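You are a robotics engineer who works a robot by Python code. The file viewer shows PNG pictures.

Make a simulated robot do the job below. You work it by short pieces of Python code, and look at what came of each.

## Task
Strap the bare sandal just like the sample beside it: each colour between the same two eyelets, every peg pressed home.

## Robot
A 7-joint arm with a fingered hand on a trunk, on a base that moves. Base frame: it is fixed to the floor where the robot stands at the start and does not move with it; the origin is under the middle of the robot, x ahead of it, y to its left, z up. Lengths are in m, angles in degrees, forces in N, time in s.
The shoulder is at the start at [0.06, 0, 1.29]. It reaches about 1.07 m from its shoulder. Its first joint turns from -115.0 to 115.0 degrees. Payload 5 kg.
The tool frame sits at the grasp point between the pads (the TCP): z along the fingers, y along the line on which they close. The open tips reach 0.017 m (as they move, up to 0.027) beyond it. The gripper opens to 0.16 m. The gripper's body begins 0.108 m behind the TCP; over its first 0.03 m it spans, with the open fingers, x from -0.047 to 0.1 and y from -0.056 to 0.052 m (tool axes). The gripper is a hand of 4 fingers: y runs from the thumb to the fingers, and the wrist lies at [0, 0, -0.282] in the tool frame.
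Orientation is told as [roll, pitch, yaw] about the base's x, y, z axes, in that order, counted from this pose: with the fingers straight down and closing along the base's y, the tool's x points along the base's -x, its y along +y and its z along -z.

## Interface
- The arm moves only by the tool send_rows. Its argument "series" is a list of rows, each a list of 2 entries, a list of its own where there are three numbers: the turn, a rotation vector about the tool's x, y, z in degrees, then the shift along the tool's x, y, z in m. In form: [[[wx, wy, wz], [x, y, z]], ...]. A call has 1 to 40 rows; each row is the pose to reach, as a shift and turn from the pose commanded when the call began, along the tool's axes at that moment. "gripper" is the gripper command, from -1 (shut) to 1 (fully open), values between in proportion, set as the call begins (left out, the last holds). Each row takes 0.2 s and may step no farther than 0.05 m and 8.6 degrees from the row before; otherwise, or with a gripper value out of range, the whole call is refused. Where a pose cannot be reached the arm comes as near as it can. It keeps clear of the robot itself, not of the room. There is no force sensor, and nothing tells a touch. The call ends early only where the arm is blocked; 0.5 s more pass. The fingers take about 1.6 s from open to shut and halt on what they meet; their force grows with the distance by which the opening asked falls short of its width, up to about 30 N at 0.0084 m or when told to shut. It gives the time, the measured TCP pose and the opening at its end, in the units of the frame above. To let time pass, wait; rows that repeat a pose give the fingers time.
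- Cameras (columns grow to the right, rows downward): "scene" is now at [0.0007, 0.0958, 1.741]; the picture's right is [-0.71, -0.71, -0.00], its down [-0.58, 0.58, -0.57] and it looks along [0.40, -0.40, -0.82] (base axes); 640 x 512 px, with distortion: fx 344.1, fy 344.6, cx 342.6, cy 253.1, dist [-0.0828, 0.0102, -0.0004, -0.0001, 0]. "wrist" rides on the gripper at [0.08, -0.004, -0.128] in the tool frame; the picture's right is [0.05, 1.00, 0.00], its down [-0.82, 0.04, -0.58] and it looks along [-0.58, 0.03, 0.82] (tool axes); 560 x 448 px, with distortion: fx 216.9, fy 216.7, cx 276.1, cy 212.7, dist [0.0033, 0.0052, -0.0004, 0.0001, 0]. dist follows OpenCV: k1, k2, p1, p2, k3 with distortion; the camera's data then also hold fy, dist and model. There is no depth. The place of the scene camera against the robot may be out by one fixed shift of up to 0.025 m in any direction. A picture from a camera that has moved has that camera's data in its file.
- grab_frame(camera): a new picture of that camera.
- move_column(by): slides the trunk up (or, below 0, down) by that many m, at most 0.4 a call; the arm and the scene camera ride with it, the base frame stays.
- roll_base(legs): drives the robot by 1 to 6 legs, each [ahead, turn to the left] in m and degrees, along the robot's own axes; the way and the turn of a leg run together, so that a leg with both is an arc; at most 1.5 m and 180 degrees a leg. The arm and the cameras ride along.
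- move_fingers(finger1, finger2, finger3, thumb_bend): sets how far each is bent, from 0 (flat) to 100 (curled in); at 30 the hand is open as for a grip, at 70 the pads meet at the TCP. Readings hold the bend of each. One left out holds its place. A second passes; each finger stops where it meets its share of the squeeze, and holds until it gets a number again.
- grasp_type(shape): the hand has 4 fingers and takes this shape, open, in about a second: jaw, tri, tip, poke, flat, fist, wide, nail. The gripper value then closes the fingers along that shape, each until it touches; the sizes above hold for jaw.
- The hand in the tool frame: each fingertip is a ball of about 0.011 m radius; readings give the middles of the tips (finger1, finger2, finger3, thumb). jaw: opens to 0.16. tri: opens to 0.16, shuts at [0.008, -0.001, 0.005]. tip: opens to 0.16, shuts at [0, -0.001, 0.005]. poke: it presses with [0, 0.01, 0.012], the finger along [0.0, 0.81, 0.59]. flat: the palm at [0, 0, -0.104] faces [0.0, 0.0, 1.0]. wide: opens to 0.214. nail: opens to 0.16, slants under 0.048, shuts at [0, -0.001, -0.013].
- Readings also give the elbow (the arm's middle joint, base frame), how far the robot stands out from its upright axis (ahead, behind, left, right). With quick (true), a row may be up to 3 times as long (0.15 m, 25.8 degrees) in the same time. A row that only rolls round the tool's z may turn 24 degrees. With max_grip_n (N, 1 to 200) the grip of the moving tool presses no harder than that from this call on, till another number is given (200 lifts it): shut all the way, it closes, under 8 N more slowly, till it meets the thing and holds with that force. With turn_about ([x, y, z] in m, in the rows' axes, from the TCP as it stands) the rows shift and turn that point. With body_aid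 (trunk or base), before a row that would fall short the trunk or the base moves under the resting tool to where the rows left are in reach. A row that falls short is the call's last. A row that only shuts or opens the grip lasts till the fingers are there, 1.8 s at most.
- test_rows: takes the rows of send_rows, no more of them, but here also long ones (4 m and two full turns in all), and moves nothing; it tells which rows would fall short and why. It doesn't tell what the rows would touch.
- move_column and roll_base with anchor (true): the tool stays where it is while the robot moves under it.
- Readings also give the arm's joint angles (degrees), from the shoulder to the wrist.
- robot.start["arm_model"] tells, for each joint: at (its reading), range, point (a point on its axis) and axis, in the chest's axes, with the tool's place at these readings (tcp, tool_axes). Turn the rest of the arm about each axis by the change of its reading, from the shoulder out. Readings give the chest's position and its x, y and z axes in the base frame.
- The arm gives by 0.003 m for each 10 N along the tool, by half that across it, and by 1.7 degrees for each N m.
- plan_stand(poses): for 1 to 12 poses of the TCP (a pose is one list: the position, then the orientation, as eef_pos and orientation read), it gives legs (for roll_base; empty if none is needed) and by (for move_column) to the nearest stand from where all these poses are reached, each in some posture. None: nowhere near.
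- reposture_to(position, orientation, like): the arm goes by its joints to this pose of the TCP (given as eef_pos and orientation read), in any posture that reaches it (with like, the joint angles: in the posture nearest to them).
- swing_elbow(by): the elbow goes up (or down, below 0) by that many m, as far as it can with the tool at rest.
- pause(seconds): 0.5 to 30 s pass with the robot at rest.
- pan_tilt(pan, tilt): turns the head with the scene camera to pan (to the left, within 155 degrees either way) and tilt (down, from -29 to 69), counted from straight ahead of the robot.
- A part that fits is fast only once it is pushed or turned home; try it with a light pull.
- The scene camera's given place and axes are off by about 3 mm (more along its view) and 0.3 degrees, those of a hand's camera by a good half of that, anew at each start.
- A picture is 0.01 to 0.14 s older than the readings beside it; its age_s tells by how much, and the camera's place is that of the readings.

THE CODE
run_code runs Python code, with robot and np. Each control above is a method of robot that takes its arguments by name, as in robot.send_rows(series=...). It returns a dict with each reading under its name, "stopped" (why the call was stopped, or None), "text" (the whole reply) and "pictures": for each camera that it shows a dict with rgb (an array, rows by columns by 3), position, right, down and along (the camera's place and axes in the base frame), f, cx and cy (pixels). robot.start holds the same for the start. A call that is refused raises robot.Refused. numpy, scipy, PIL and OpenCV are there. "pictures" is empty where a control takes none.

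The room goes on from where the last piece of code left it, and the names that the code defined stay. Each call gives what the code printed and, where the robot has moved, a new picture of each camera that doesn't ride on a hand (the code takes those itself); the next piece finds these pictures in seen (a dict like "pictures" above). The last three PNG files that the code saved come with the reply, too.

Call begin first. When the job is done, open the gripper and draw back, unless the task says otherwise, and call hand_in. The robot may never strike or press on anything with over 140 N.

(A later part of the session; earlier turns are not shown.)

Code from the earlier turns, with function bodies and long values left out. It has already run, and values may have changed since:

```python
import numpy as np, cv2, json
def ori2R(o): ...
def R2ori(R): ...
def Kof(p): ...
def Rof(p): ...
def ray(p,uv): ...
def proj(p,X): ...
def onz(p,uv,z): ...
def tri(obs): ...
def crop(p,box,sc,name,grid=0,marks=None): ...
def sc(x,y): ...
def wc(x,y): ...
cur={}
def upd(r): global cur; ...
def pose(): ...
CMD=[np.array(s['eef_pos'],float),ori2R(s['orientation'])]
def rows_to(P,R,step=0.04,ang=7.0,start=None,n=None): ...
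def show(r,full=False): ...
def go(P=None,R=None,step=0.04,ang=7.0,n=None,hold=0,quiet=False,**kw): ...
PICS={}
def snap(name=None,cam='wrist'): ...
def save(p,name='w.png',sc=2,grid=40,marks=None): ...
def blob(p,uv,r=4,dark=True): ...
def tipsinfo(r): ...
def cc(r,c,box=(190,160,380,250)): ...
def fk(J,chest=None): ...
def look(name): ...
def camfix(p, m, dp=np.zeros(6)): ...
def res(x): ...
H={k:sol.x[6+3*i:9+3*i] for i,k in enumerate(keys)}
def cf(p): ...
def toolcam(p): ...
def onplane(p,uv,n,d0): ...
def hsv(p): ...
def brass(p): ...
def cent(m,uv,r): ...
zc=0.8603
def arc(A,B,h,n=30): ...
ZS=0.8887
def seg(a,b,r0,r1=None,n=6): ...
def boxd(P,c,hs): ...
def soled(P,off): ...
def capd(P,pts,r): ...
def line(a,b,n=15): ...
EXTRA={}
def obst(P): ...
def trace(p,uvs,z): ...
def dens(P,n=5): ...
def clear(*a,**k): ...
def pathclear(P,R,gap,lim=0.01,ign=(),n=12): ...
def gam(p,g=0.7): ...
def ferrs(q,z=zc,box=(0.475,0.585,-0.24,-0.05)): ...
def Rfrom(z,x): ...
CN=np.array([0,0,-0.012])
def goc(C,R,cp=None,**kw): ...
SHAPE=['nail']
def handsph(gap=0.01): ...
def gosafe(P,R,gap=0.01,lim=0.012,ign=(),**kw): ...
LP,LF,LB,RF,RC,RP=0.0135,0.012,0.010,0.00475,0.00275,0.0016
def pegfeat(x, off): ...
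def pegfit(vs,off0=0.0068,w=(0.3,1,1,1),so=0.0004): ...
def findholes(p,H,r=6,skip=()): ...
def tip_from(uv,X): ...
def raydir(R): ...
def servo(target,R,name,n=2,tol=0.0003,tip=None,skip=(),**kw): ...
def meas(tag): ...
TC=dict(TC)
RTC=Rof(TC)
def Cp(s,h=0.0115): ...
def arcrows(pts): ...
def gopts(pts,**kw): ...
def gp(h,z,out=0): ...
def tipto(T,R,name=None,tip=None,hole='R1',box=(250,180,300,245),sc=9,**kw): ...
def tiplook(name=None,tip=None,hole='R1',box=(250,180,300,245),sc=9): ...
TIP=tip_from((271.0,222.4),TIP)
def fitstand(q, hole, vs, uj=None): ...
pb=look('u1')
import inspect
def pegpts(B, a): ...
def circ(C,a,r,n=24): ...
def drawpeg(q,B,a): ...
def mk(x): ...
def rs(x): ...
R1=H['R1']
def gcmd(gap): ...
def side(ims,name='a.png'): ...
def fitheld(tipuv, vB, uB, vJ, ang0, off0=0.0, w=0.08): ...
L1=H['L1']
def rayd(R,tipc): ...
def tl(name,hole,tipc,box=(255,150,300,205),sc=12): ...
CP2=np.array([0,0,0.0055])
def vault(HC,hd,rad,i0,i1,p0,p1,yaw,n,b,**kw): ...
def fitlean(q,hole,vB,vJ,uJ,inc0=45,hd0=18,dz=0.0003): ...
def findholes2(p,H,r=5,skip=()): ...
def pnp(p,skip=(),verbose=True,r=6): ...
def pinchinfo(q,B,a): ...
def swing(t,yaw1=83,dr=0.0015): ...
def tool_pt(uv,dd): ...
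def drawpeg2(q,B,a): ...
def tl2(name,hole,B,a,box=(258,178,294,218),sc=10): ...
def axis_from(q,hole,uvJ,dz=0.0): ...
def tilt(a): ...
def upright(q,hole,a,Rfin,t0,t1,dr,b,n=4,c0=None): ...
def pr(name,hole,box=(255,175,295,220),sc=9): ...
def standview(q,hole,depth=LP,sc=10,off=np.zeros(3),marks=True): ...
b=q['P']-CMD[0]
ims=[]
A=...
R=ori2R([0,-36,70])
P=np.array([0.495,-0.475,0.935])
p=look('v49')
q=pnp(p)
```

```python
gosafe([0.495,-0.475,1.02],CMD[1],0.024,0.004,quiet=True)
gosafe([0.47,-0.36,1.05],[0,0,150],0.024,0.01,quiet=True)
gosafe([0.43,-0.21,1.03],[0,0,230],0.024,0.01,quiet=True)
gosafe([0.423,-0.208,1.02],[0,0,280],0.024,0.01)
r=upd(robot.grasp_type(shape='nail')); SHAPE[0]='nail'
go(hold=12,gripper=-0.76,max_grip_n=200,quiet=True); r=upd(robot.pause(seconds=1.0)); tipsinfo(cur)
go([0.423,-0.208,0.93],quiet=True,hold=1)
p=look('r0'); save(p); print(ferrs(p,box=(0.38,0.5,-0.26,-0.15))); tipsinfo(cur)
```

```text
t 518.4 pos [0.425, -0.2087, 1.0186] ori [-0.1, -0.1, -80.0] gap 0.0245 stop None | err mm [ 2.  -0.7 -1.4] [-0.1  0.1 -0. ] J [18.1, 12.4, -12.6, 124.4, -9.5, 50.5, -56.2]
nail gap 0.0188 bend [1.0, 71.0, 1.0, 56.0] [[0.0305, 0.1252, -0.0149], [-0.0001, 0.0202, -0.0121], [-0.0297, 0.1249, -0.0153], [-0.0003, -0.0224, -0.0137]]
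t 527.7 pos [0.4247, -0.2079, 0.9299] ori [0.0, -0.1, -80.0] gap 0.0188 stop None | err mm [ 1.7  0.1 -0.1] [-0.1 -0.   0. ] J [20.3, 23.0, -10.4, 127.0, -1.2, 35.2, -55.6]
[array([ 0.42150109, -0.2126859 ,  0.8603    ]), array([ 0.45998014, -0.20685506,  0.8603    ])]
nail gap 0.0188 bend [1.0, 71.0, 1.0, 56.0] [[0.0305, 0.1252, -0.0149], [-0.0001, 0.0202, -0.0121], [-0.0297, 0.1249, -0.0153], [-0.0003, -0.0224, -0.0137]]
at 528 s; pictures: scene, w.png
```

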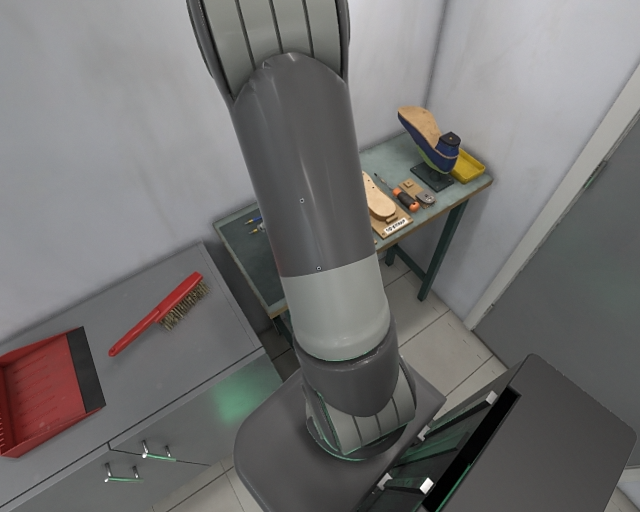

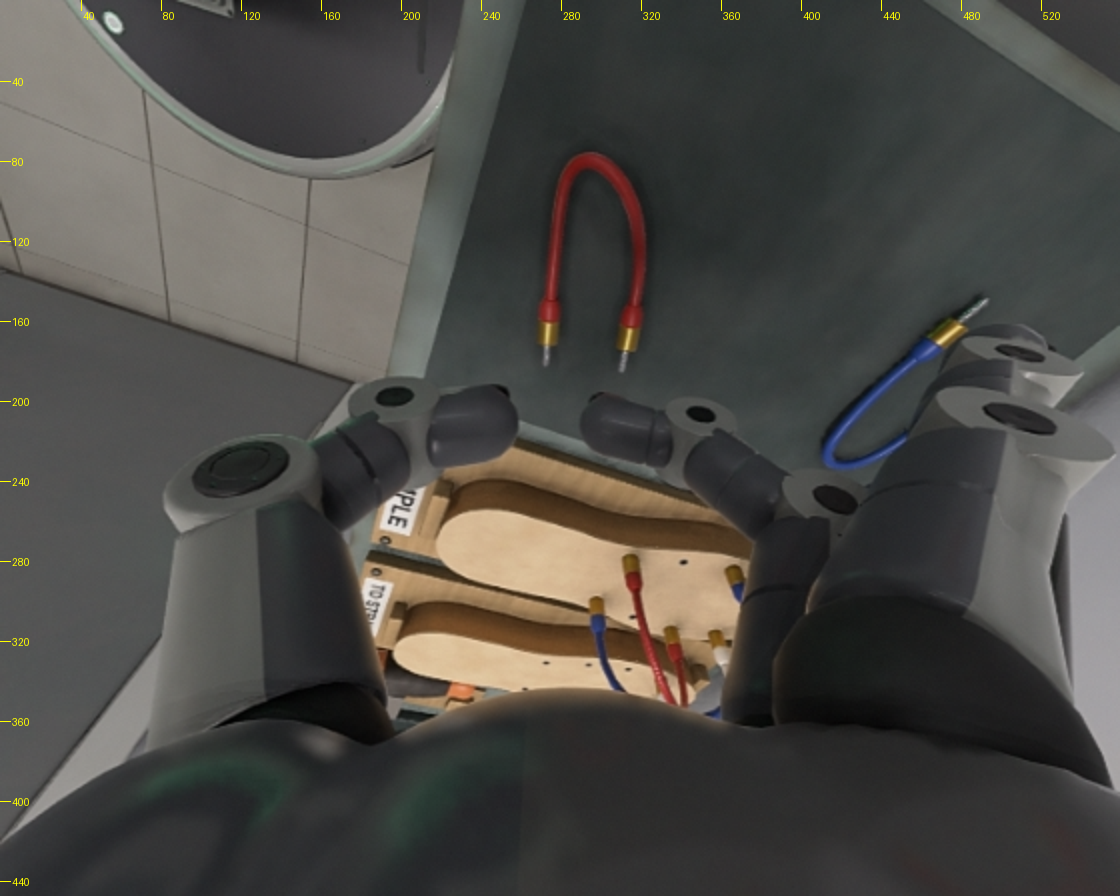

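```python
Rn=np.array([0.4218,-0.2132,zc]); hdg=np.radians(280); pin=np.array([np.cos(hdg),np.sin(hdg),0])
C=Rn-pin*0.0058
R=ori2R([0,0,280]); print(pathclear([C[0],C[1],0.875],R,0.019,0.012))
go([C[0],C[1],0.875],R,step=0.015,hold=1,quiet=True)
p=look('r1'); qc=cf(p); print(ferrs(p,box=(0.38,0.5,-0.26,-0.15)))
crop(gam(p,0.8),(245,150,345,225),10,'a.png',grid=5)
```

```text
{('f1', 'bench'): (6.7, 1.0), ('f3', 'bench'): (6.7, 1.0)}
t 529.5 pos [0.4216, -0.2064, 0.8753] ori [0.0, -0.1, -80.0] gap 0.0188 stop None | err mm [0.8 1.1 0.3] [-0.1 -0.   0. ] J [22.6, 30.4, -7.9, 127.2, 3.3, 26.4, -55.3]
[array([ 0.42135152, -0.21489069,  0.8603    ]), array([ 0.45967285, -0.20801673,  0.8603    ])]
at 530 s; pictures: scene, a.png
```

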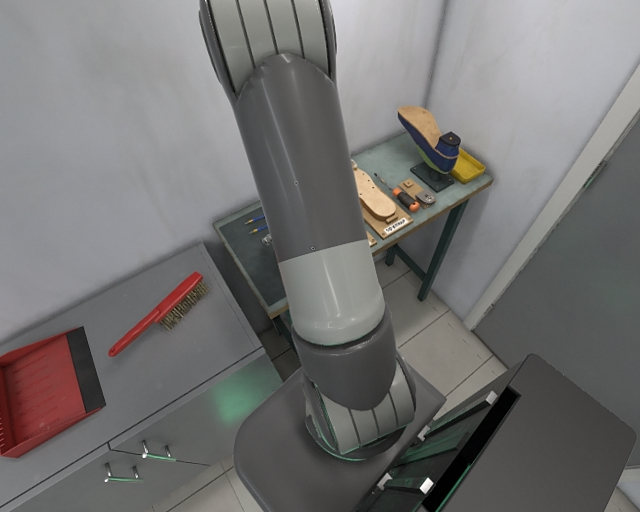

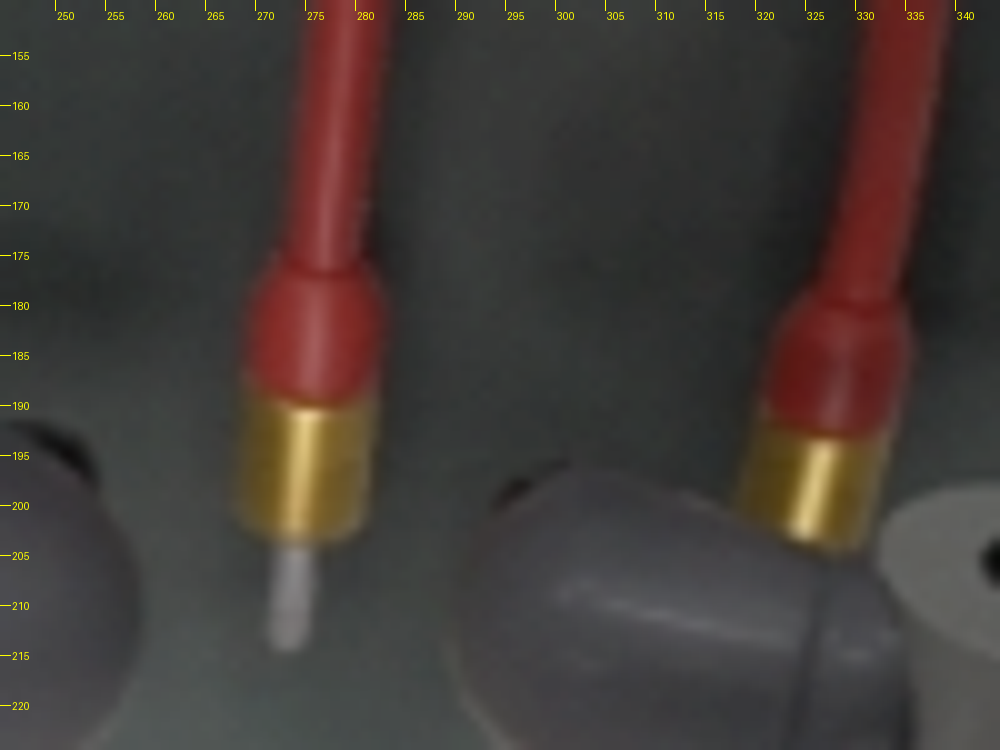

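```python
def relcam(p):
    q=dict(p); P,R=p['cmd']; P=(P*0.6+p['tcp'][0]*0.4); q['position']=P+R@TC['position']; q['right'],q['down'],q['along']=(R@RTC).T; q['P']=P; q['R']=R; return q
qr=relcam(p)
Jt=onz(qr,(275.4,190.2),zc+RF); Bt_=onz(qr,(274.2,203.8),zc+RF); T=onz(qr,(273.4,212.3),zc); Cd=onz(qr,(278.5,155),zc)
print(Jt,Bt_,T,np.linalg.norm(Jt-Bt_),np.linalg.norm((T-Jt)[:2]),'heading',np.degrees(np.arctan2(*(T-Jt)[1::-1])),np.degrees(np.arctan2(*(T-Cd)[1::-1])))
print('rel tool',(qr['R'].T@(Jt-qr['P'])*1e3).round(1))
```

```text
[ 0.42073681 -0.20480064  0.86505   ] [ 0.42247658 -0.21647891  0.86505   ] [ 0.42427854 -0.22756465  0.8603    ] 0.011807145506227194 0.023037879006689056 heading -81.15654919033317 -81.57006482484051
rel tool [ 2.3  0.  10.1]
at 530 s; pictures: none, as the robot has not moved
```

```python
R=ori2R([0,0,279]); tgt=CMD[0]+CMD[1]@np.array([0.002,0.0005,0]); tgt[2]=0.8550
go([tgt[0],tgt[1],0.868],R,quiet=True)
rows=[]
go(tgt,R,step=0.005,quiet=True)
print(cur['eef_pos'])
go(hold=4,gripper=-1,max_grip_n=5,quiet=True); print(cur['finger_gap'],cur['bend'])
p0=snap('r2')
go(CMD[0]+[0,0,0.032],step=0.008,hold=1)
p=look('r3'); tipsinfo(cur)
side([crop(gam(p0,0.8),(245,150,345,245),5.5,None,grid=10),crop(gam(p,0.8),(245,150,345,245),5.5,None,grid=10)]); save(p)
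```

```text
[0.4217, -0.2062, 0.8558]
0.002 [12.0, 74.0, 11.0, 60.0]
t 534.7 pos [0.4235, -0.2063, 0.8868] ori [0.1, -0.2, -81.1] gap 0.002 stop None | err mm [ 2.6 -0.9 -0.2] [-0.2 -0.1 -0.1] J [21.8, 28.6, -8.6, 127.6, 2.6, 28.0, -54.2]
t 535.4 pos [0.4236, -0.2063, 0.8866] ori [0.0, -0.2, -81.1] gap 0.002 stop None | err mm [ 2.7 -0.9 -0.4] [-0.2 -0.  -0.1] J [21.7, 28.6, -8.6, 127.5, 2.6, 28.1, -54.2]
nail gap 0.002 bend [19.0, 74.0, 12.0, 60.0] [[0.0306, 0.1039, 0.0004], [-0.0002, 0.0107, -0.0122], [-0.03, 0.1116, -0.0042], [0.0006, -0.0156, -0.0138]]
at 535 s; pictures: scene, a.png, w.png
```

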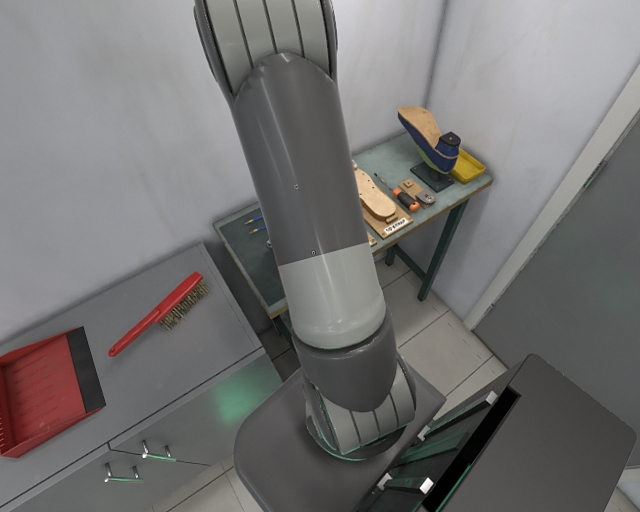

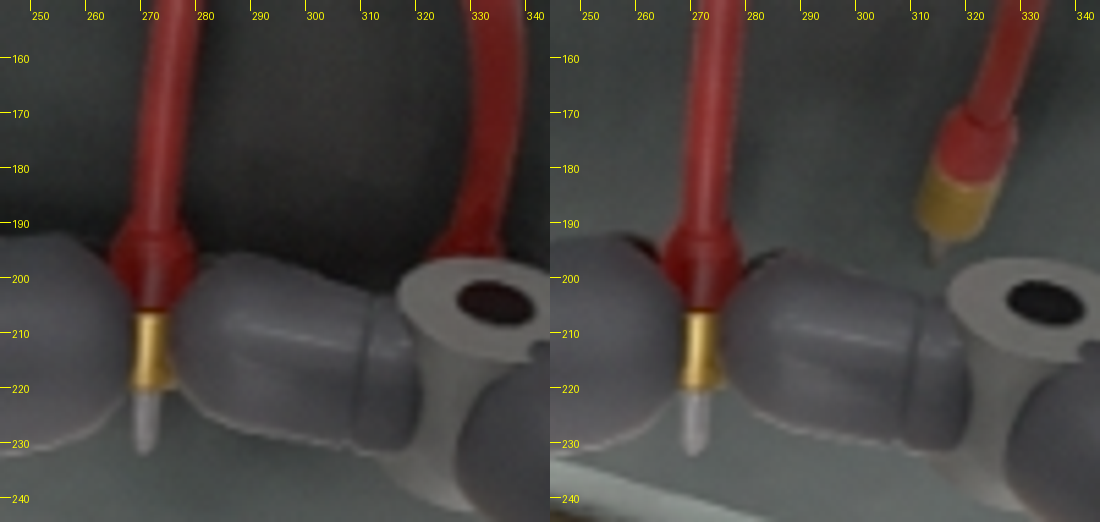

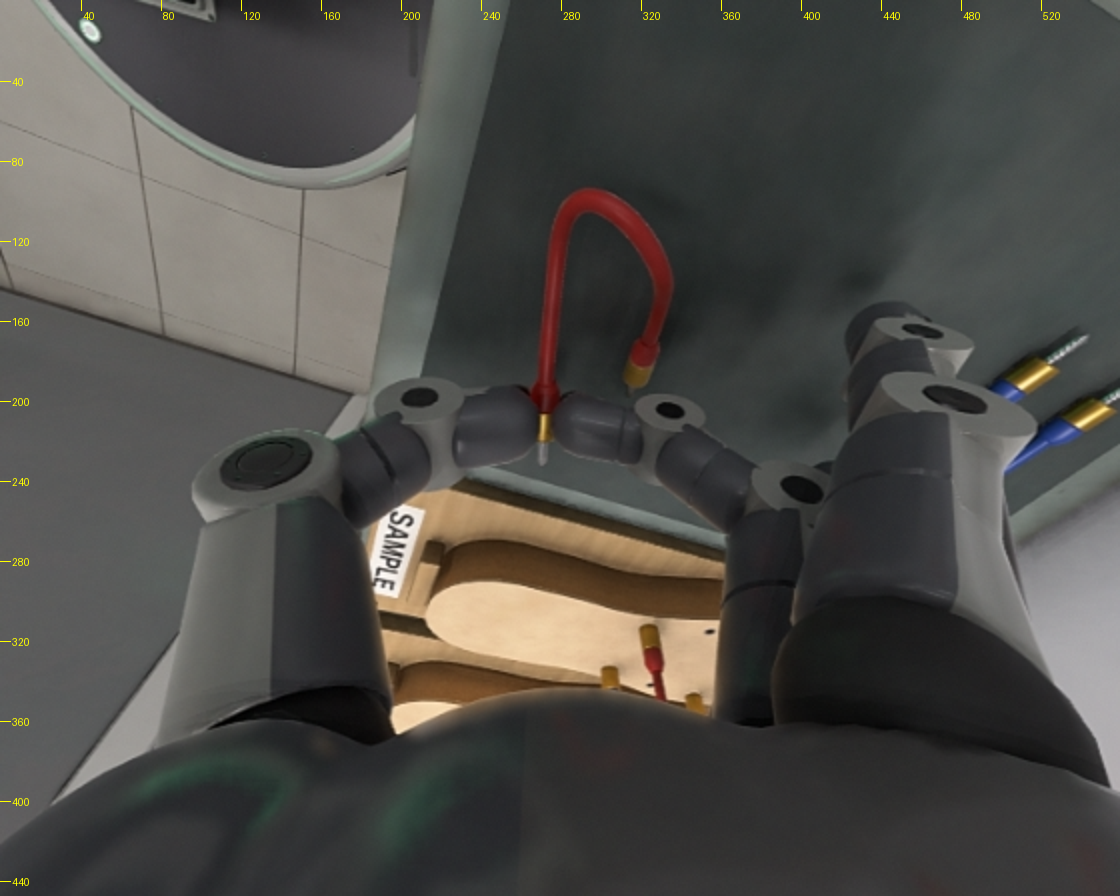

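```python
go(CMD[0]+[0,0,0.045],step=0.012,quiet=True)
Cs=np.array([0.53,-0.128,0.8678])
for pit in (0,-20,-38): 
    R=ori2R([0,pit,345]); print(pit,clear(Cs-R@CN,R,0.003,0.012))
R=ori2R([0,0,345])
print(pathclear([0.545,-0.132,0.932],R,0.003,0.02))
go([0.545,-0.132,0.932],R,step=0.015,ang=5,hold=1)
p=look('r4'); save(p); tipsinfo(cur)
```

```text
0 [(-41.0, 'f1', 'cab'), (-34.8, 'f3', 'cab'), (-3.0, 'f3', 'bench'), (1.0, 'th', 'bench'), (1.1, 'f1', 'bench'), (2.0, 'f2', 'bench')]
-20 [(-40.8, 'f1', 'cab'), (-32.9, 'f3', 'cab'), (-3.1, 'f1', 'bench'), (0.9, 'th', 'bench'), (1.3, 'f3', 'bench'), (2.0, 'f2', 'bench')]
-38 [(-40.3, 'f1', 'cab'), (-24.7, 'f3', 'cab'), (-7.9, 'f1', 'bench'), (0.8, 'th', 'bench'), (2.0, 'f2', 'bench'), (10.4, 'f3', 'bench')]
{('f1', 'cab'): (19.0, 0.92), ('f3', 'cab'): (19.0, 1.0)}
t 540.4 pos [0.5457, -0.1324, 0.9319] ori [-0.1, -0.2, -15.3] gap 0.002 stop None | err mm [ 0.7 -0.4 -0.1] [-0.1 -0.2 -0.3] J [19.1, 31.0, 4.8, 111.7, -15.8, 43.4, -97.5]
t 541.3 pos [0.5455, -0.1325, 0.9319] ori [-0.1, -0.2, -15.3] gap 0.002 stop None | err mm [ 0.5 -0.5 -0.1] [-0.1 -0.2 -0.3] J [19.2, 30.9, 4.8, 111.7, -15.7, 43.4, -97.5]
nail gap 0.002 bend [19.0, 74.0, 12.0, 60.0] [[0.0306, 0.1039, 0.0004], [-0.0002, 0.0107, -0.0122], [-0.03, 0.1116, -0.0042], [0.0006, -0.0156, -0.0138]]
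at 541 s; pictures: scene, w.png
```

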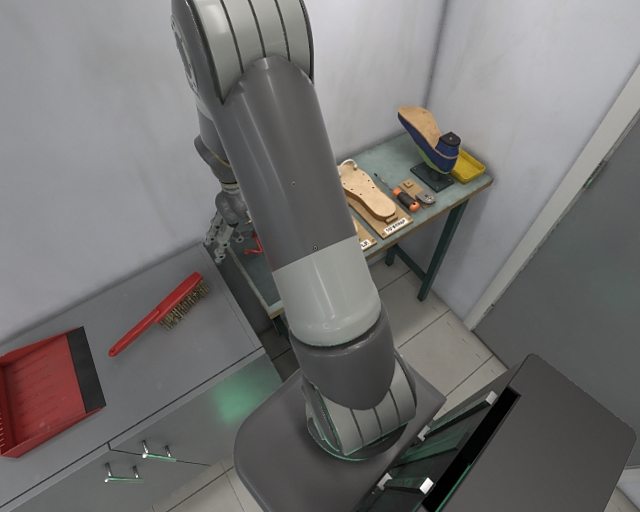

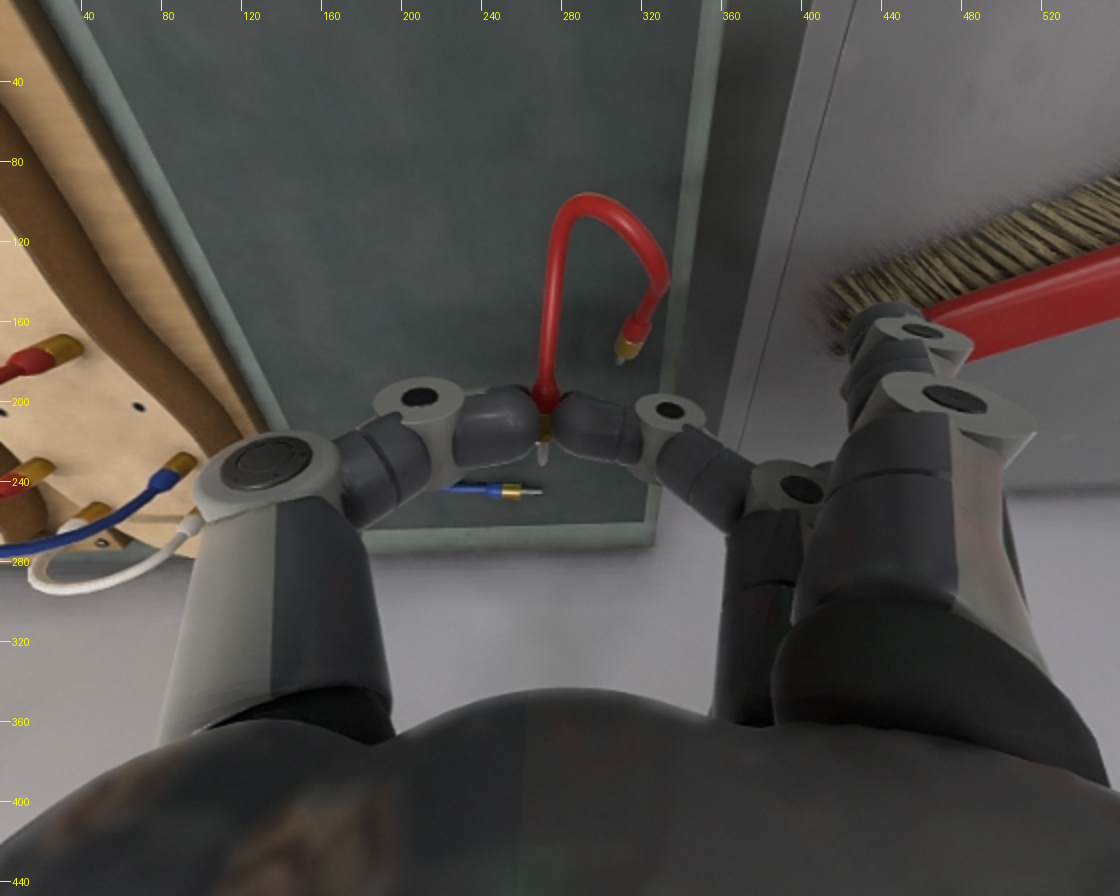

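```python
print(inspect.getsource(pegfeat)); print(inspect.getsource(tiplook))
R0=ori2R([0,0,345])
goc(Cs+[0.008,-0.002,0.02],R0,step=0.012,quiet=True)
goc(Cs+[0,0,0.0006],R0,step=0.005,quiet=True)
pa=snap('r5')
go(hold=1,max_grip_n=1.5,quiet=True)
pts=[(Cs-ori2R([0,pt,345])@CN,ori2R([0,pt,345])) for pt in np.linspace(0,-36,9)[1:]]
gopts(pts+[pts[-1]])
pb=snap('r6'); print(cur['finger_gap'],cur['bend'])
go(hold=4,max_grip_n=5,quiet=True)
go(CMD[0]+[0,0,0.03],step=0.006,hold=1,quiet=True)
p=look('r7'); tipsinfo(cur)
side([crop(gam(x,0.8),(250,175,300,245),7,None,grid=5) for x in (pa,pb,p)]); save(p)
```

```text
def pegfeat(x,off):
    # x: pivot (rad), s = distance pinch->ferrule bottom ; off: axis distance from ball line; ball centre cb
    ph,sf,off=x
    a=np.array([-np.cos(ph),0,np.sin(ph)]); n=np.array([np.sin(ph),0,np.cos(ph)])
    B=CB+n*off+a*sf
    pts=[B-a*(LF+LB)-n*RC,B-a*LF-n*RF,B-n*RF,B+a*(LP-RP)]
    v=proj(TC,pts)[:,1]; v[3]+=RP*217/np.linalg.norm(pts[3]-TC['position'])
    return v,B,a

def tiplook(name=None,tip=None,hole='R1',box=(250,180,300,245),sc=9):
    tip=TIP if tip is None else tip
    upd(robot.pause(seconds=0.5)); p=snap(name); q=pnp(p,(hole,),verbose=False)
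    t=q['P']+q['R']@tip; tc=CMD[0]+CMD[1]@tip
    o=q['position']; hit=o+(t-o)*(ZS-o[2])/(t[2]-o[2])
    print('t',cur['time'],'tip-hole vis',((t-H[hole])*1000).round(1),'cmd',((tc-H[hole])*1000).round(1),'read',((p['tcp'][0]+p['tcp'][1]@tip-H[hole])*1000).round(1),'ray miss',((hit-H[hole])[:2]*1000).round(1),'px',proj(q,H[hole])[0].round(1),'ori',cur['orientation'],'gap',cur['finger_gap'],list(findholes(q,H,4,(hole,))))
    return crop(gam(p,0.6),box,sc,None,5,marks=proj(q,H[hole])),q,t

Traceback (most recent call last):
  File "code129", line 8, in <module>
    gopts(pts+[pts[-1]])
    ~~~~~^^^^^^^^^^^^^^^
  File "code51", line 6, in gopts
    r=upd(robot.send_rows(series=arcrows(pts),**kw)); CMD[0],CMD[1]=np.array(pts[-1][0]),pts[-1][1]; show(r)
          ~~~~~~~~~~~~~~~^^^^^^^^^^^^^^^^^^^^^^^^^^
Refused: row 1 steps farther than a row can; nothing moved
at 545 s; pictures: scene
```

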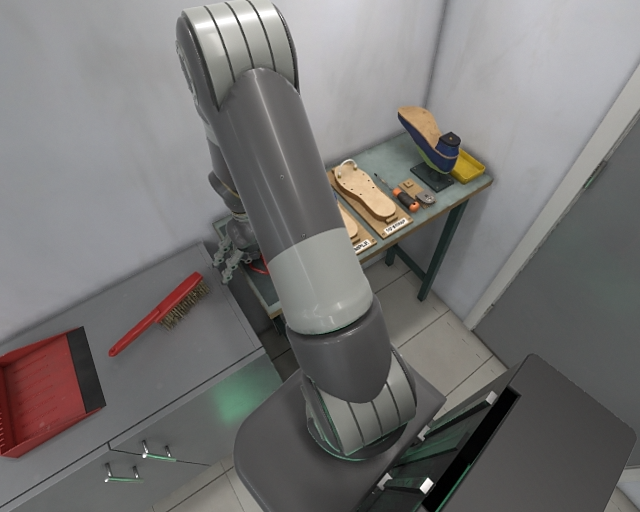

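```python
print(CMD[0],cur['eef_pos'],cur['orientation'],CN,Cs)
print(np.round(np.array(arcrows(pts)),4).tolist())
p=snap('r5b'); save(p)
```

```text
[ 0.53   -0.128   0.8564] [0.5313, -0.1273, 0.8559] [-0.1, -0.2, -15.3] [ 0.     0.    -0.012] [ 0.53   -0.128   0.8678]
[[[-0.589, -4.4743, 14.9923], [-0.0009, -0.0, 0.0006]], [[-1.1781, -8.9485, 14.9691], [-0.0019, -0.0, 0.0005]], [[-1.7671, -13.4227, 14.9304], [-0.0028, -0.0, 0.0003]], [[-2.3561, -17.8967, 14.8761], [-0.0037, 0.0, 0.0]], [[-2.9452, -22.3707, 14.8063], [-0.0046, -0.0, -0.0003]], [[-3.5341, -26.8445, 14.7208], [-0.0054, -0.0, -0.0007]], [[-4.1231, -31.3181, 14.6194], [-0.0063, 0.0, -0.0012]], [[-4.712, -35.7914, 14.5021], [-0.0071, 0.0, -0.0017]]]
at 545 s; pictures: w.png
```

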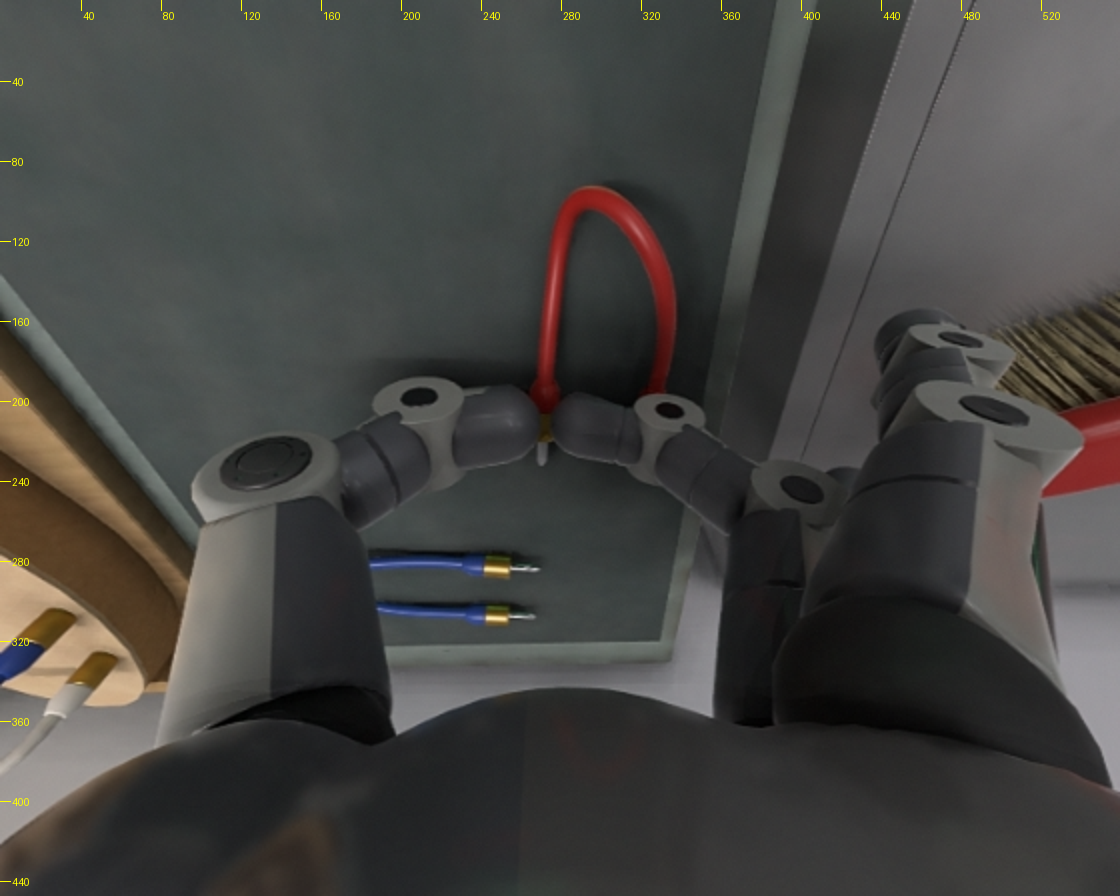

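```python
print(CMD[1].round(3)); print(pts[0][1].round(3)); print(ori2R([0,0,345]).round(3)); print(ori2R([0,-4.5,345]).round(3)); print(pose()[1].round(3))
```

```text
[[-0.966  0.259  0.   ]
 [ 0.259  0.966  0.   ]
 [ 0.     0.    -1.   ]]
[[-0.863  0.499  0.076]
 [ 0.499  0.866 -0.02 ]
 [-0.076  0.02  -0.997]]
[[-0.866  0.5    0.   ]
 [ 0.5    0.866  0.   ]
 [ 0.     0.    -1.   ]]
[[-0.863  0.499  0.076]
 [ 0.499  0.866 -0.02 ]
 [-0.076  0.02  -0.997]]
[[-0.863  0.505  0.003]
 [ 0.505  0.863 -0.003]
 [-0.004 -0.001 -1.   ]]
at 545 s; pictures: none, as the robot has not moved
```

```python
R0=np.diag([-1.,1,-1]); print(np.abs(ori2R([0,0,345])-CMD[1]).max(), np.abs(pose()[1]-CMD[1]).max())
pts=[(Cs-ori2R([0,pt,345])@CN,ori2R([0,pt,345])) for pt in np.linspace(0,-36,9)[1:]]
gopts(pts+[pts[-1]])
pb=snap('r6'); print(cur['finger_gap'],cur['bend'])
go(hold=4,max_grip_n=5,quiet=True)
go(CMD[0]+[0,0,0.03],step=0.006,hold=1,quiet=True)
p=look('r7'); tipsinfo(cur)
side([crop(gam(x,0.8),(250,175,300,245),7,None,grid=5) for x in (PICS['r5'],pb,p)]); save(p)
```

```text
0.0 0.00505947936623985
t 547.2 pos [0.538, -0.1303, 0.8587] ori [0.1, -35.9, -15.3] gap 0.0022 stop None | err mm [ 1.2 -0.5  0.6] [ 0.1  0.1 -0.2] J [10.6, 36.9, -4.9, 139.3, 5.8, -37.3, -74.9]
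0.0022 [7.0, 74.0, 9.0, 60.0]
t 550.7 pos [0.5373, -0.1284, 0.8874] ori [0.0, -36.0, -15.0] gap 0.0023 stop None | err mm [ 0.5  1.4 -0.7] [0. 0. 0.] J [10.0, 31.5, -5.4, 140.4, 4.0, -32.3, -76.0]
nail gap 0.0023 bend [22.0, 74.0, 22.0, 60.0] [[0.03, 0.1019, 0.002], [-0.0002, 0.0107, -0.0122], [-0.0297, 0.1008, 0.0017], [-0.0007, -0.0165, -0.0136]]
at 551 s; pictures: scene, a.png, w.png
```

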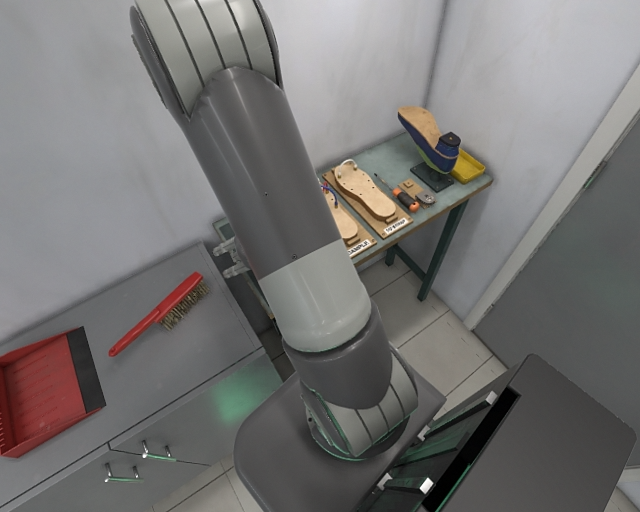

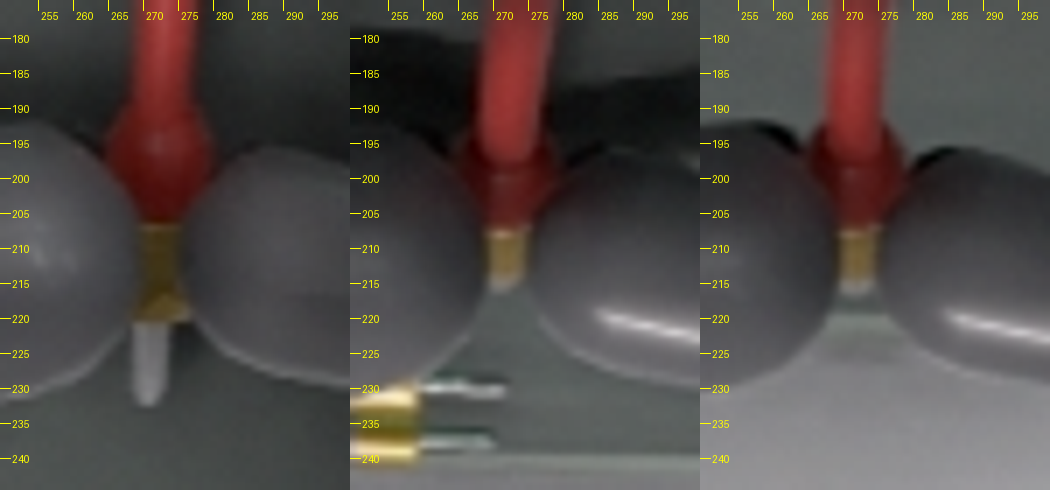

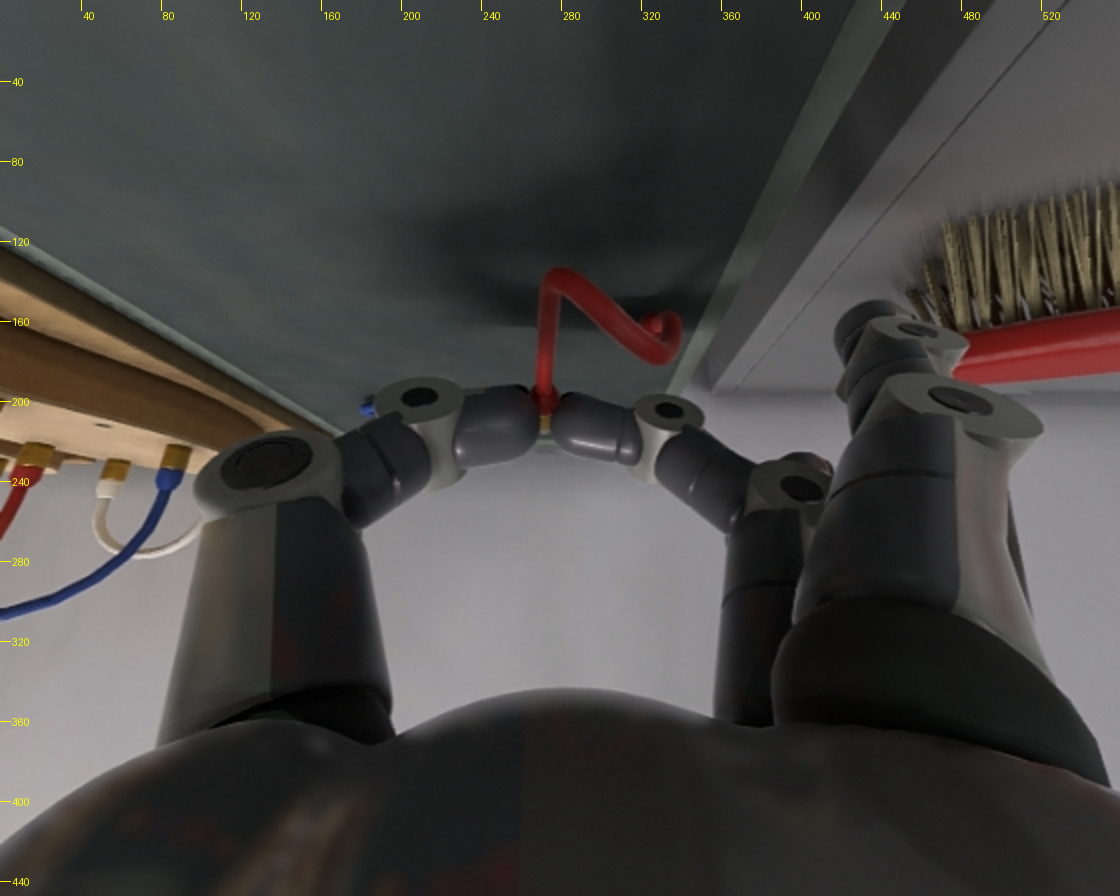

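```python
Bt,at=pegfit([197.5,207.2,214.3,216.7]); print(Bt,at)
Bt0,at0=pegfit([193,206.5,220.3,232.5])
go([0.52,-0.14,0.96],[0,-15,345],step=0.015,ang=4,quiet=True)
go([0.49,-0.22,1.04],[0,10,290],step=0.02,ang=5,quiet=True)
go([0.47,-0.32,1.07],[0,35,230],step=0.02,ang=5,quiet=True)
print(pathclear([0.47,-0.465,1.03],[0,60,185],0.003,0.03))
go([0.47,-0.465,1.03],[0,60,185],step=0.02,ang=5,hold=1)
p=look('r8'); tipsinfo(cur); save(p)
crop(gam(p,0.8),(250,175,300,245),10,'a.png',grid=5)
```

```text
pivot 32.1 s 12.0 off 6.8 res [-0.3  0.   0.1 -0.1]
[-0.00652781  0.         -0.00037223] [-0.84721933  0.          0.53124327]
  pivot 0.5 s 10.6 off 6.9 res [-2.3 -0.2  0.8 -0.4]
{}
t 562.2 pos [0.4714, -0.4642, 1.0289] ori [0.2, 59.7, -175.2] gap 0.0015 stop None | err mm [ 1.4  0.8 -1.1] [-0.1  0.3 -0.4] J [65.1, 36.8, -7.0, 109.7, 66.0, 71.5, -70.6]
t 563.1 pos [0.4715, -0.4642, 1.0289] ori [0.2, 59.7, -175.1] gap 0.0015 stop None | err mm [ 1.5  0.8 -1.1] [-0.1  0.3 -0.3] J [65.1, 36.8, -7.0, 109.7, 66.0, 71.4, -70.7]
nail gap 0.0015 bend [23.0, 74.0, 22.0, 60.0] [[0.0293, 0.1001, 0.0016], [-0.0002, 0.0107, -0.0122], [-0.0297, 0.1008, 0.0017], [-0.0004, -0.0147, -0.0135]]
at 563 s; pictures: scene, w.png, a.png
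```

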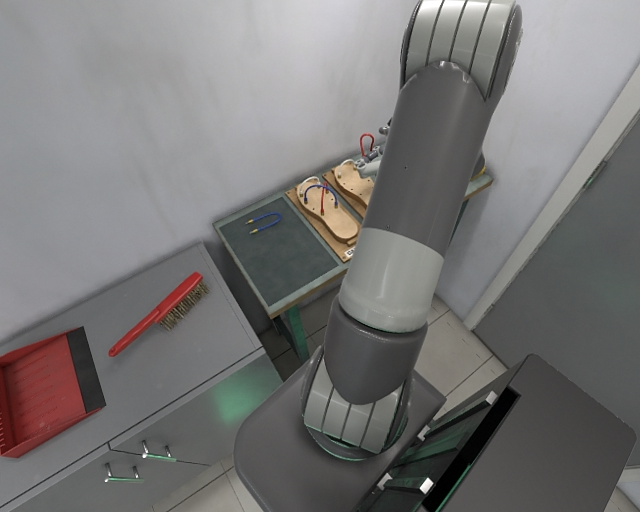

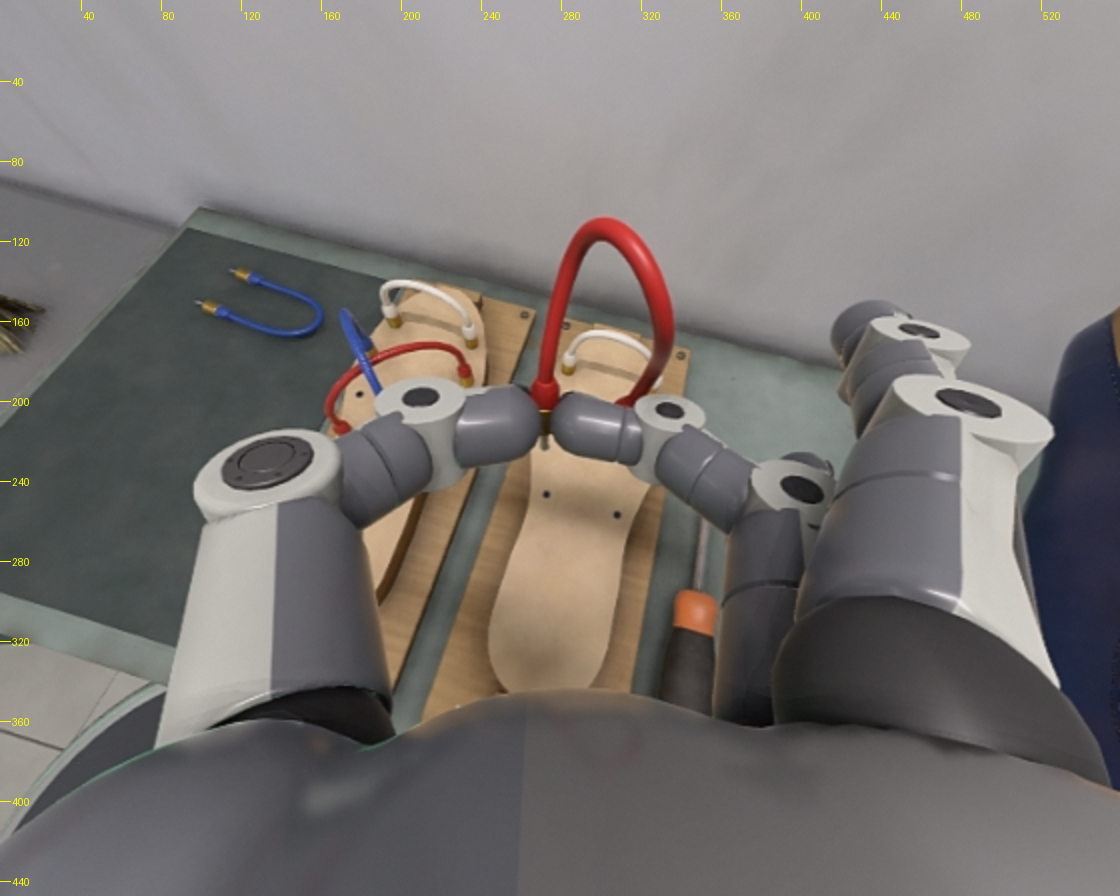

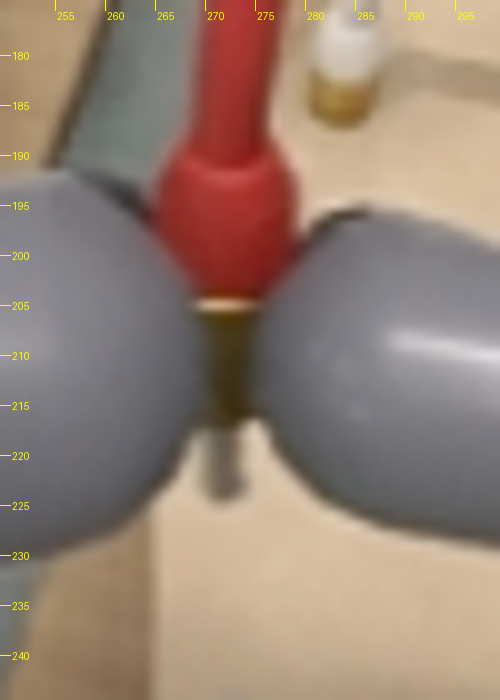

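```python
Bt,at=pegfit([191.2,204.7,217.3,224.7],off0=0.0075,so=0.0006); print(Bt,at, Bt+at*(LP-RP))
Bt,at=pegfit([191.2,204.7,217.3,224.7],off0=0.0085,so=0.0002); print(Bt,at, Bt+at*(LP-RP))
L4=H['L4']
for yaw in (180,186,192,198):
    for pit in (70,73,76):
        R=ori2R([0,pit,yaw]); print(yaw,pit,clear(L4-R@TIP,R,0.003,0.012),'|',clear(L4+[0.013,0,-0.007]-R@TIP,R,0.015,0.004))
```

```text
pivot 13.2 s 10.0 off 7.5 res [-0.4  0.1 -0.2  0.1]
[-0.00806116  0.         -0.00291582] [-0.97364723  0.          0.22805938] [-0.01964756  0.         -0.00020192]
  pivot 12.8 s 11.1 off 8.5 res [-0.3  0.1 -0.2  0.1]
[-0.00891164  0.         -0.00175903] [-0.97513169  0.          0.22162624] [-0.02051571  0.          0.00087832]
180 70 [(-0.6, 'f3', 'handle'), (4.4, 'f3', 'shaft'), (7.7, 'f3', 'block'), (11.9, 'th', 'sole')] | [(-2.0, 'f3', 'handle'), (1.5, 'f3', 'shaft')]
180 73 [(-3.1, 'f3', 'handle'), (4.4, 'f3', 'shaft'), (7.6, 'f3', 'block'), (9.3, 'palm', 'sole'), (9.7, 'f3', 'sole'), (11.5, 'th', 'sole')] | [(-4.5, 'f3', 'handle'), (1.1, 'palm', 'sole'), (1.4, 'f3', 'shaft'), (2.9, 'f3', 'sole')]
180 76 [(-5.5, 'f3', 'handle'), (3.6, 'palm', 'sole'), (4.4, 'f3', 'shaft'), (6.6, 'f3', 'sole'), (7.6, 'f3', 'block'), (11.1, 'th', 'sole')] | [(-6.8, 'f3', 'handle'), (-5.4, 'palm', 'sole'), (-1.4, 'f3', 'sole'), (0.5, 'f3', 'shaft')]
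186 70 [(2.7, 'f3', 'handle'), (6.4, 'f3', 'shaft'), (11.9, 'th', 'sole')] | [(2.0, 'f3', 'handle'), (3.5, 'f3', 'shaft')]
186 73 [(0.0, 'f3', 'handle'), (6.4, 'f3', 'shaft'), (10.0, 'palm', 'sole'), (11.5, 'th', 'sole')] | [(-1.0, 'f3', 'handle'), (1.1, 'palm', 'sole'), (3.5, 'f3', 'shaft')]
186 76 [(-2.7, 'f3', 'handle'), (4.4, 'palm', 'sole'), (6.5, 'f3', 'shaft'), (11.1, 'th', 'sole')] | [(-5.4, 'palm', 'sole'), (-3.9, 'f3', 'handle'), (1.4, 'f3', 'shaft')]
192 70 [(6.3, 'f3', 'handle'), (9.1, 'f3', 'shaft'), (11.4, 'f3', 'boards'), (11.9, 'th', 'sole')] | [(4.0, 'f3', 'handle')]
192 73 [(3.0, 'f3', 'handle'), (9.1, 'f3', 'shaft'), (11.2, 'f3', 'boards'), (11.5, 'th', 'sole'), (11.7, 'palm', 'sole')] | [(0.5, 'f3', 'handle'), (1.1, 'palm', 'sole'), (3.4, 'f3', 'shaft')]
192 76 [(-0.3, 'f3', 'handle'), (6.8, 'palm', 'sole'), (8.7, 'f3', 'shaft'), (11.0, 'f3', 'boards'), (11.1, 'th', 'sole')] | [(-5.4, 'palm', 'sole'), (-2.7, 'f3', 'handle'), (2.6, 'f3', 'shaft')]
198 70 [(8.2, 'f3', 'handle'), (8.9, 'f3', 'boards'), (10.0, 'f3', 'shaft'), (11.9, 'th', 'sole')] | [(2.0, 'f3', 'boards'), (3.9, 'f3', 'shaft')]
198 73 [(4.6, 'f3', 'handle'), (8.7, 'f3', 'boards'), (9.2, 'f3', 'shaft'), (10.7, 'palm', 'sole'), (11.5, 'th', 'sole')] | [(1.1, 'palm', 'sole'), (1.8, 'f3', 'boards'), (2.9, 'f3', 'handle'), (3.1, 'f3', 'shaft')]
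198 76 [(0.9, 'f3', 'handle'), (5.5, 'palm', 'sole'), (8.4, 'f3', 'shaft'), (8.5, 'f3', 'boards'), (10.1, 'palm', 'handle'), (11.1, 'th', 'sole')] | [(-5.4, 'palm', 'sole'), (-0.8, 'f3', 'handle'), (1.6, 'f3', 'boards'), (2.3, 'f3', 'shaft')]
at 563 s; pictures: none, as the robot has not moved
```

```python
USED=['R1','L1']
def tool_ray_pt(uv,X):
    o,d=ray(TC,np.array(uv,float)); return o+d*((X-o)@d)
TIP=tool_ray_pt((271.7,222.7),np.array([-0.0203,-0.002,0.0006])); print(TIP)
R=ori2R([0,73,196]); b=np.array([0.0002,-0.0008,-0.0002])
def tipgo(T,R,name,hole,box=(250,185,300,245),sc=9,**kw):
    go(np.array(T)-R@TIP-b,R,quiet=True,**kw)
    upd(robot.pause(seconds=0.5)); p=snap(name); q=pnp(p,(hole,)); t=q['P']+q['R']@TIP
    o=q['position']; hit=o+(t-o)*(ZS-o[2])/(t[2]-o[2])
    print(' tip-hole',((t-H[hole])*1000).round(1),'miss',((hit-H[hole])[:2]*1000).round(1),'hole px',proj(q,H[hole])[0].round(1),'bias',((q['P']-CMD[0])*1e3).round(1),'gap',cur['finger_gap'],cur['orientation'])
    return q,crop(gam(p,0.65),box,sc,None,5,marks=proj(q,H[hole]))
T=L4-rayd(R,TIP)*0.06
print(pathclear(T-R@TIP,R,0.003,0.02)); go(T-R@TIP-b,R,step=0.015,ang=4,quiet=True)
q,A=tipgo(L4-rayd(R,TIP)*0.025,R,'r9','L4',step=0.008); A.save('a.png')
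crop(gam(q,0.8),(200,100,520,400),3.4,'b.png',grid=20,marks=np.vstack([proj(q,line([.345,-.558,.869],[.425,-.572,.869])[::3]),proj(q,line([.43,-.573,.867],[.53,-.59,.858])[::3])]))
```

```text
[-0.02037143 -0.00158954  0.00053883]
{}
  pnp ['R4', 'R2', 'L2'] d mm [ 0.89 -0.28  0.34] deg [-0.01 -0.05 -0.17] max res 0.06
 tip-hole [-13.6  -3.6  20.9] miss [0.7 0. ] hole px [271.5 223.4] bias [ 0.6 -0.7  0.3] gap 0.0015 [0.6, 72.9, -163.5]
at 567 s; pictures: scene, a.png, b.png
```

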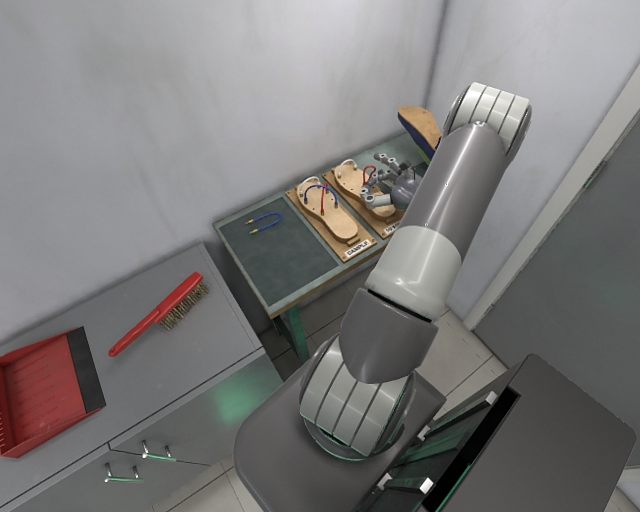

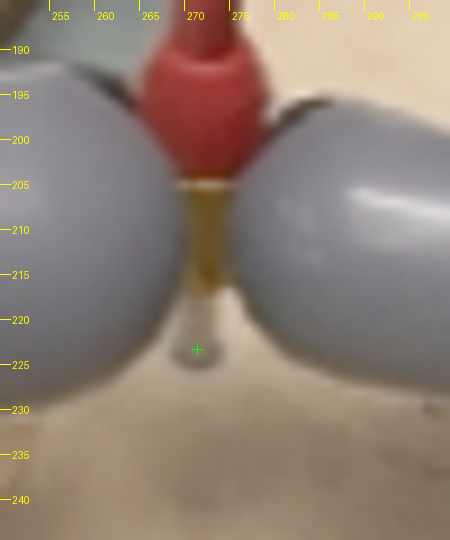

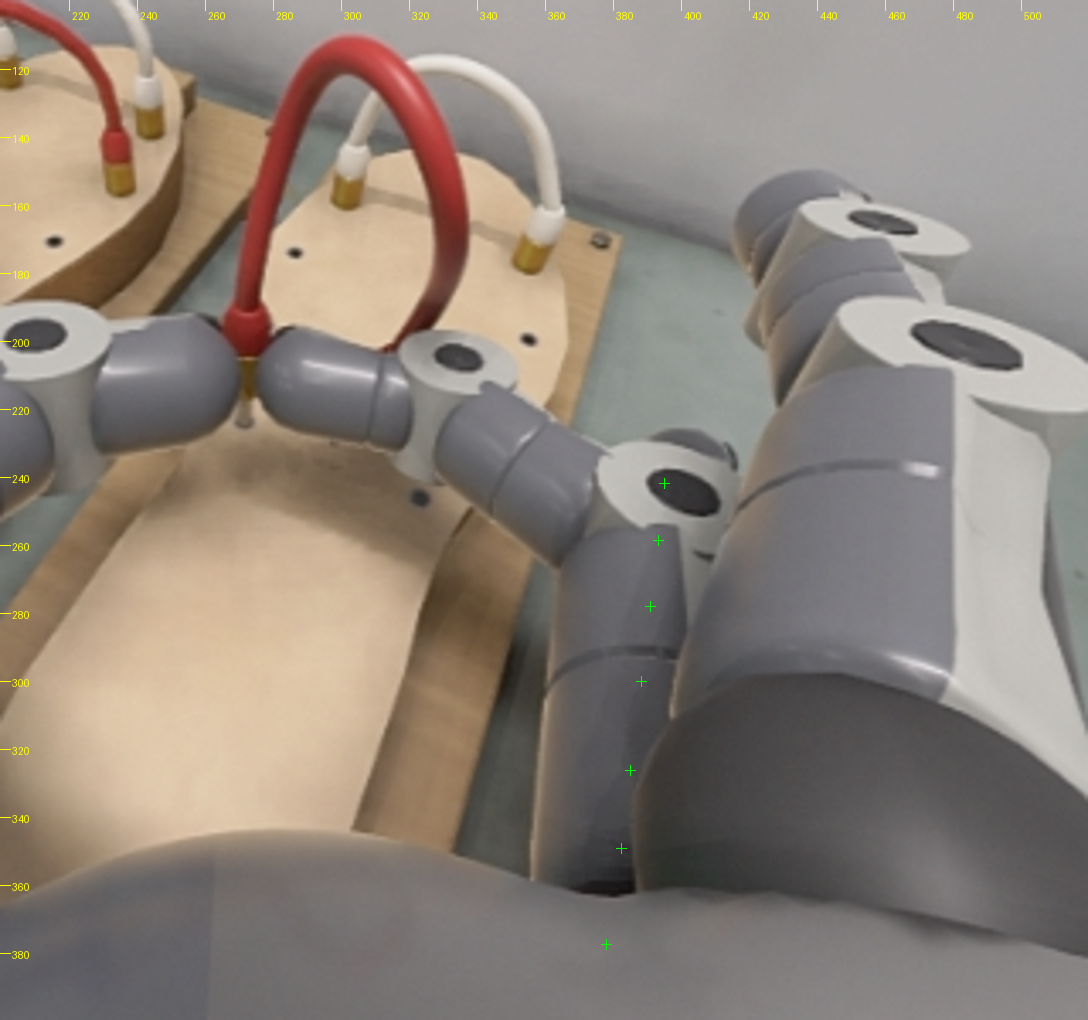

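```python
b=np.array([0.0005,-0.0007,0.0002]); lat=R[:,1].copy()
T1=L4-rayd(R,TIP)*0.006
for dl in (0.01,0.016,0.022): print(dl,clear(T1+lat*dl-R@TIP,R,0.003,0.012))
go(T1+lat*0.016+[0,0,0.012]-R@TIP-b,R,step=0.006,quiet=True)
go(T1+lat*0.016-R@TIP-b,R,step=0.004,quiet=True)
pa=snap('r10a')
q,A=tipgo(T1,R,'r10','L4',step=0.003)
side([A,crop(gam(q,0.7),(240,95,360,255),3.4,None,grid=20),crop(gam(pa,0.7),(260,95,340,255),3.4,None,grid=20)])
```

```text
0.01 [(7.6, 'f3', 'handle'), (9.9, 'f3', 'shaft')]
0.016 [(7.0, 'f3', 'handle'), (8.8, 'f3', 'shaft')]
0.022 [(7.3, 'f3', 'handle'), (9.2, 'f3', 'shaft'), (11.0, 'f3', 'block')]
  pnp ['R4', 'R2', 'L2'] d mm [-0.36 -0.02  0.07] deg [ 0.01 -0.26 -0.14] max res 0.2
 tip-hole [-3.6 -1.1  5. ] miss [-0.1 -0.3] hole px [271.4 222.5] bias [ 0.2 -0.9  0.4] gap 0.0015 [0.6, 72.8, -163.6]
at 571 s; pictures: scene, a.png
```

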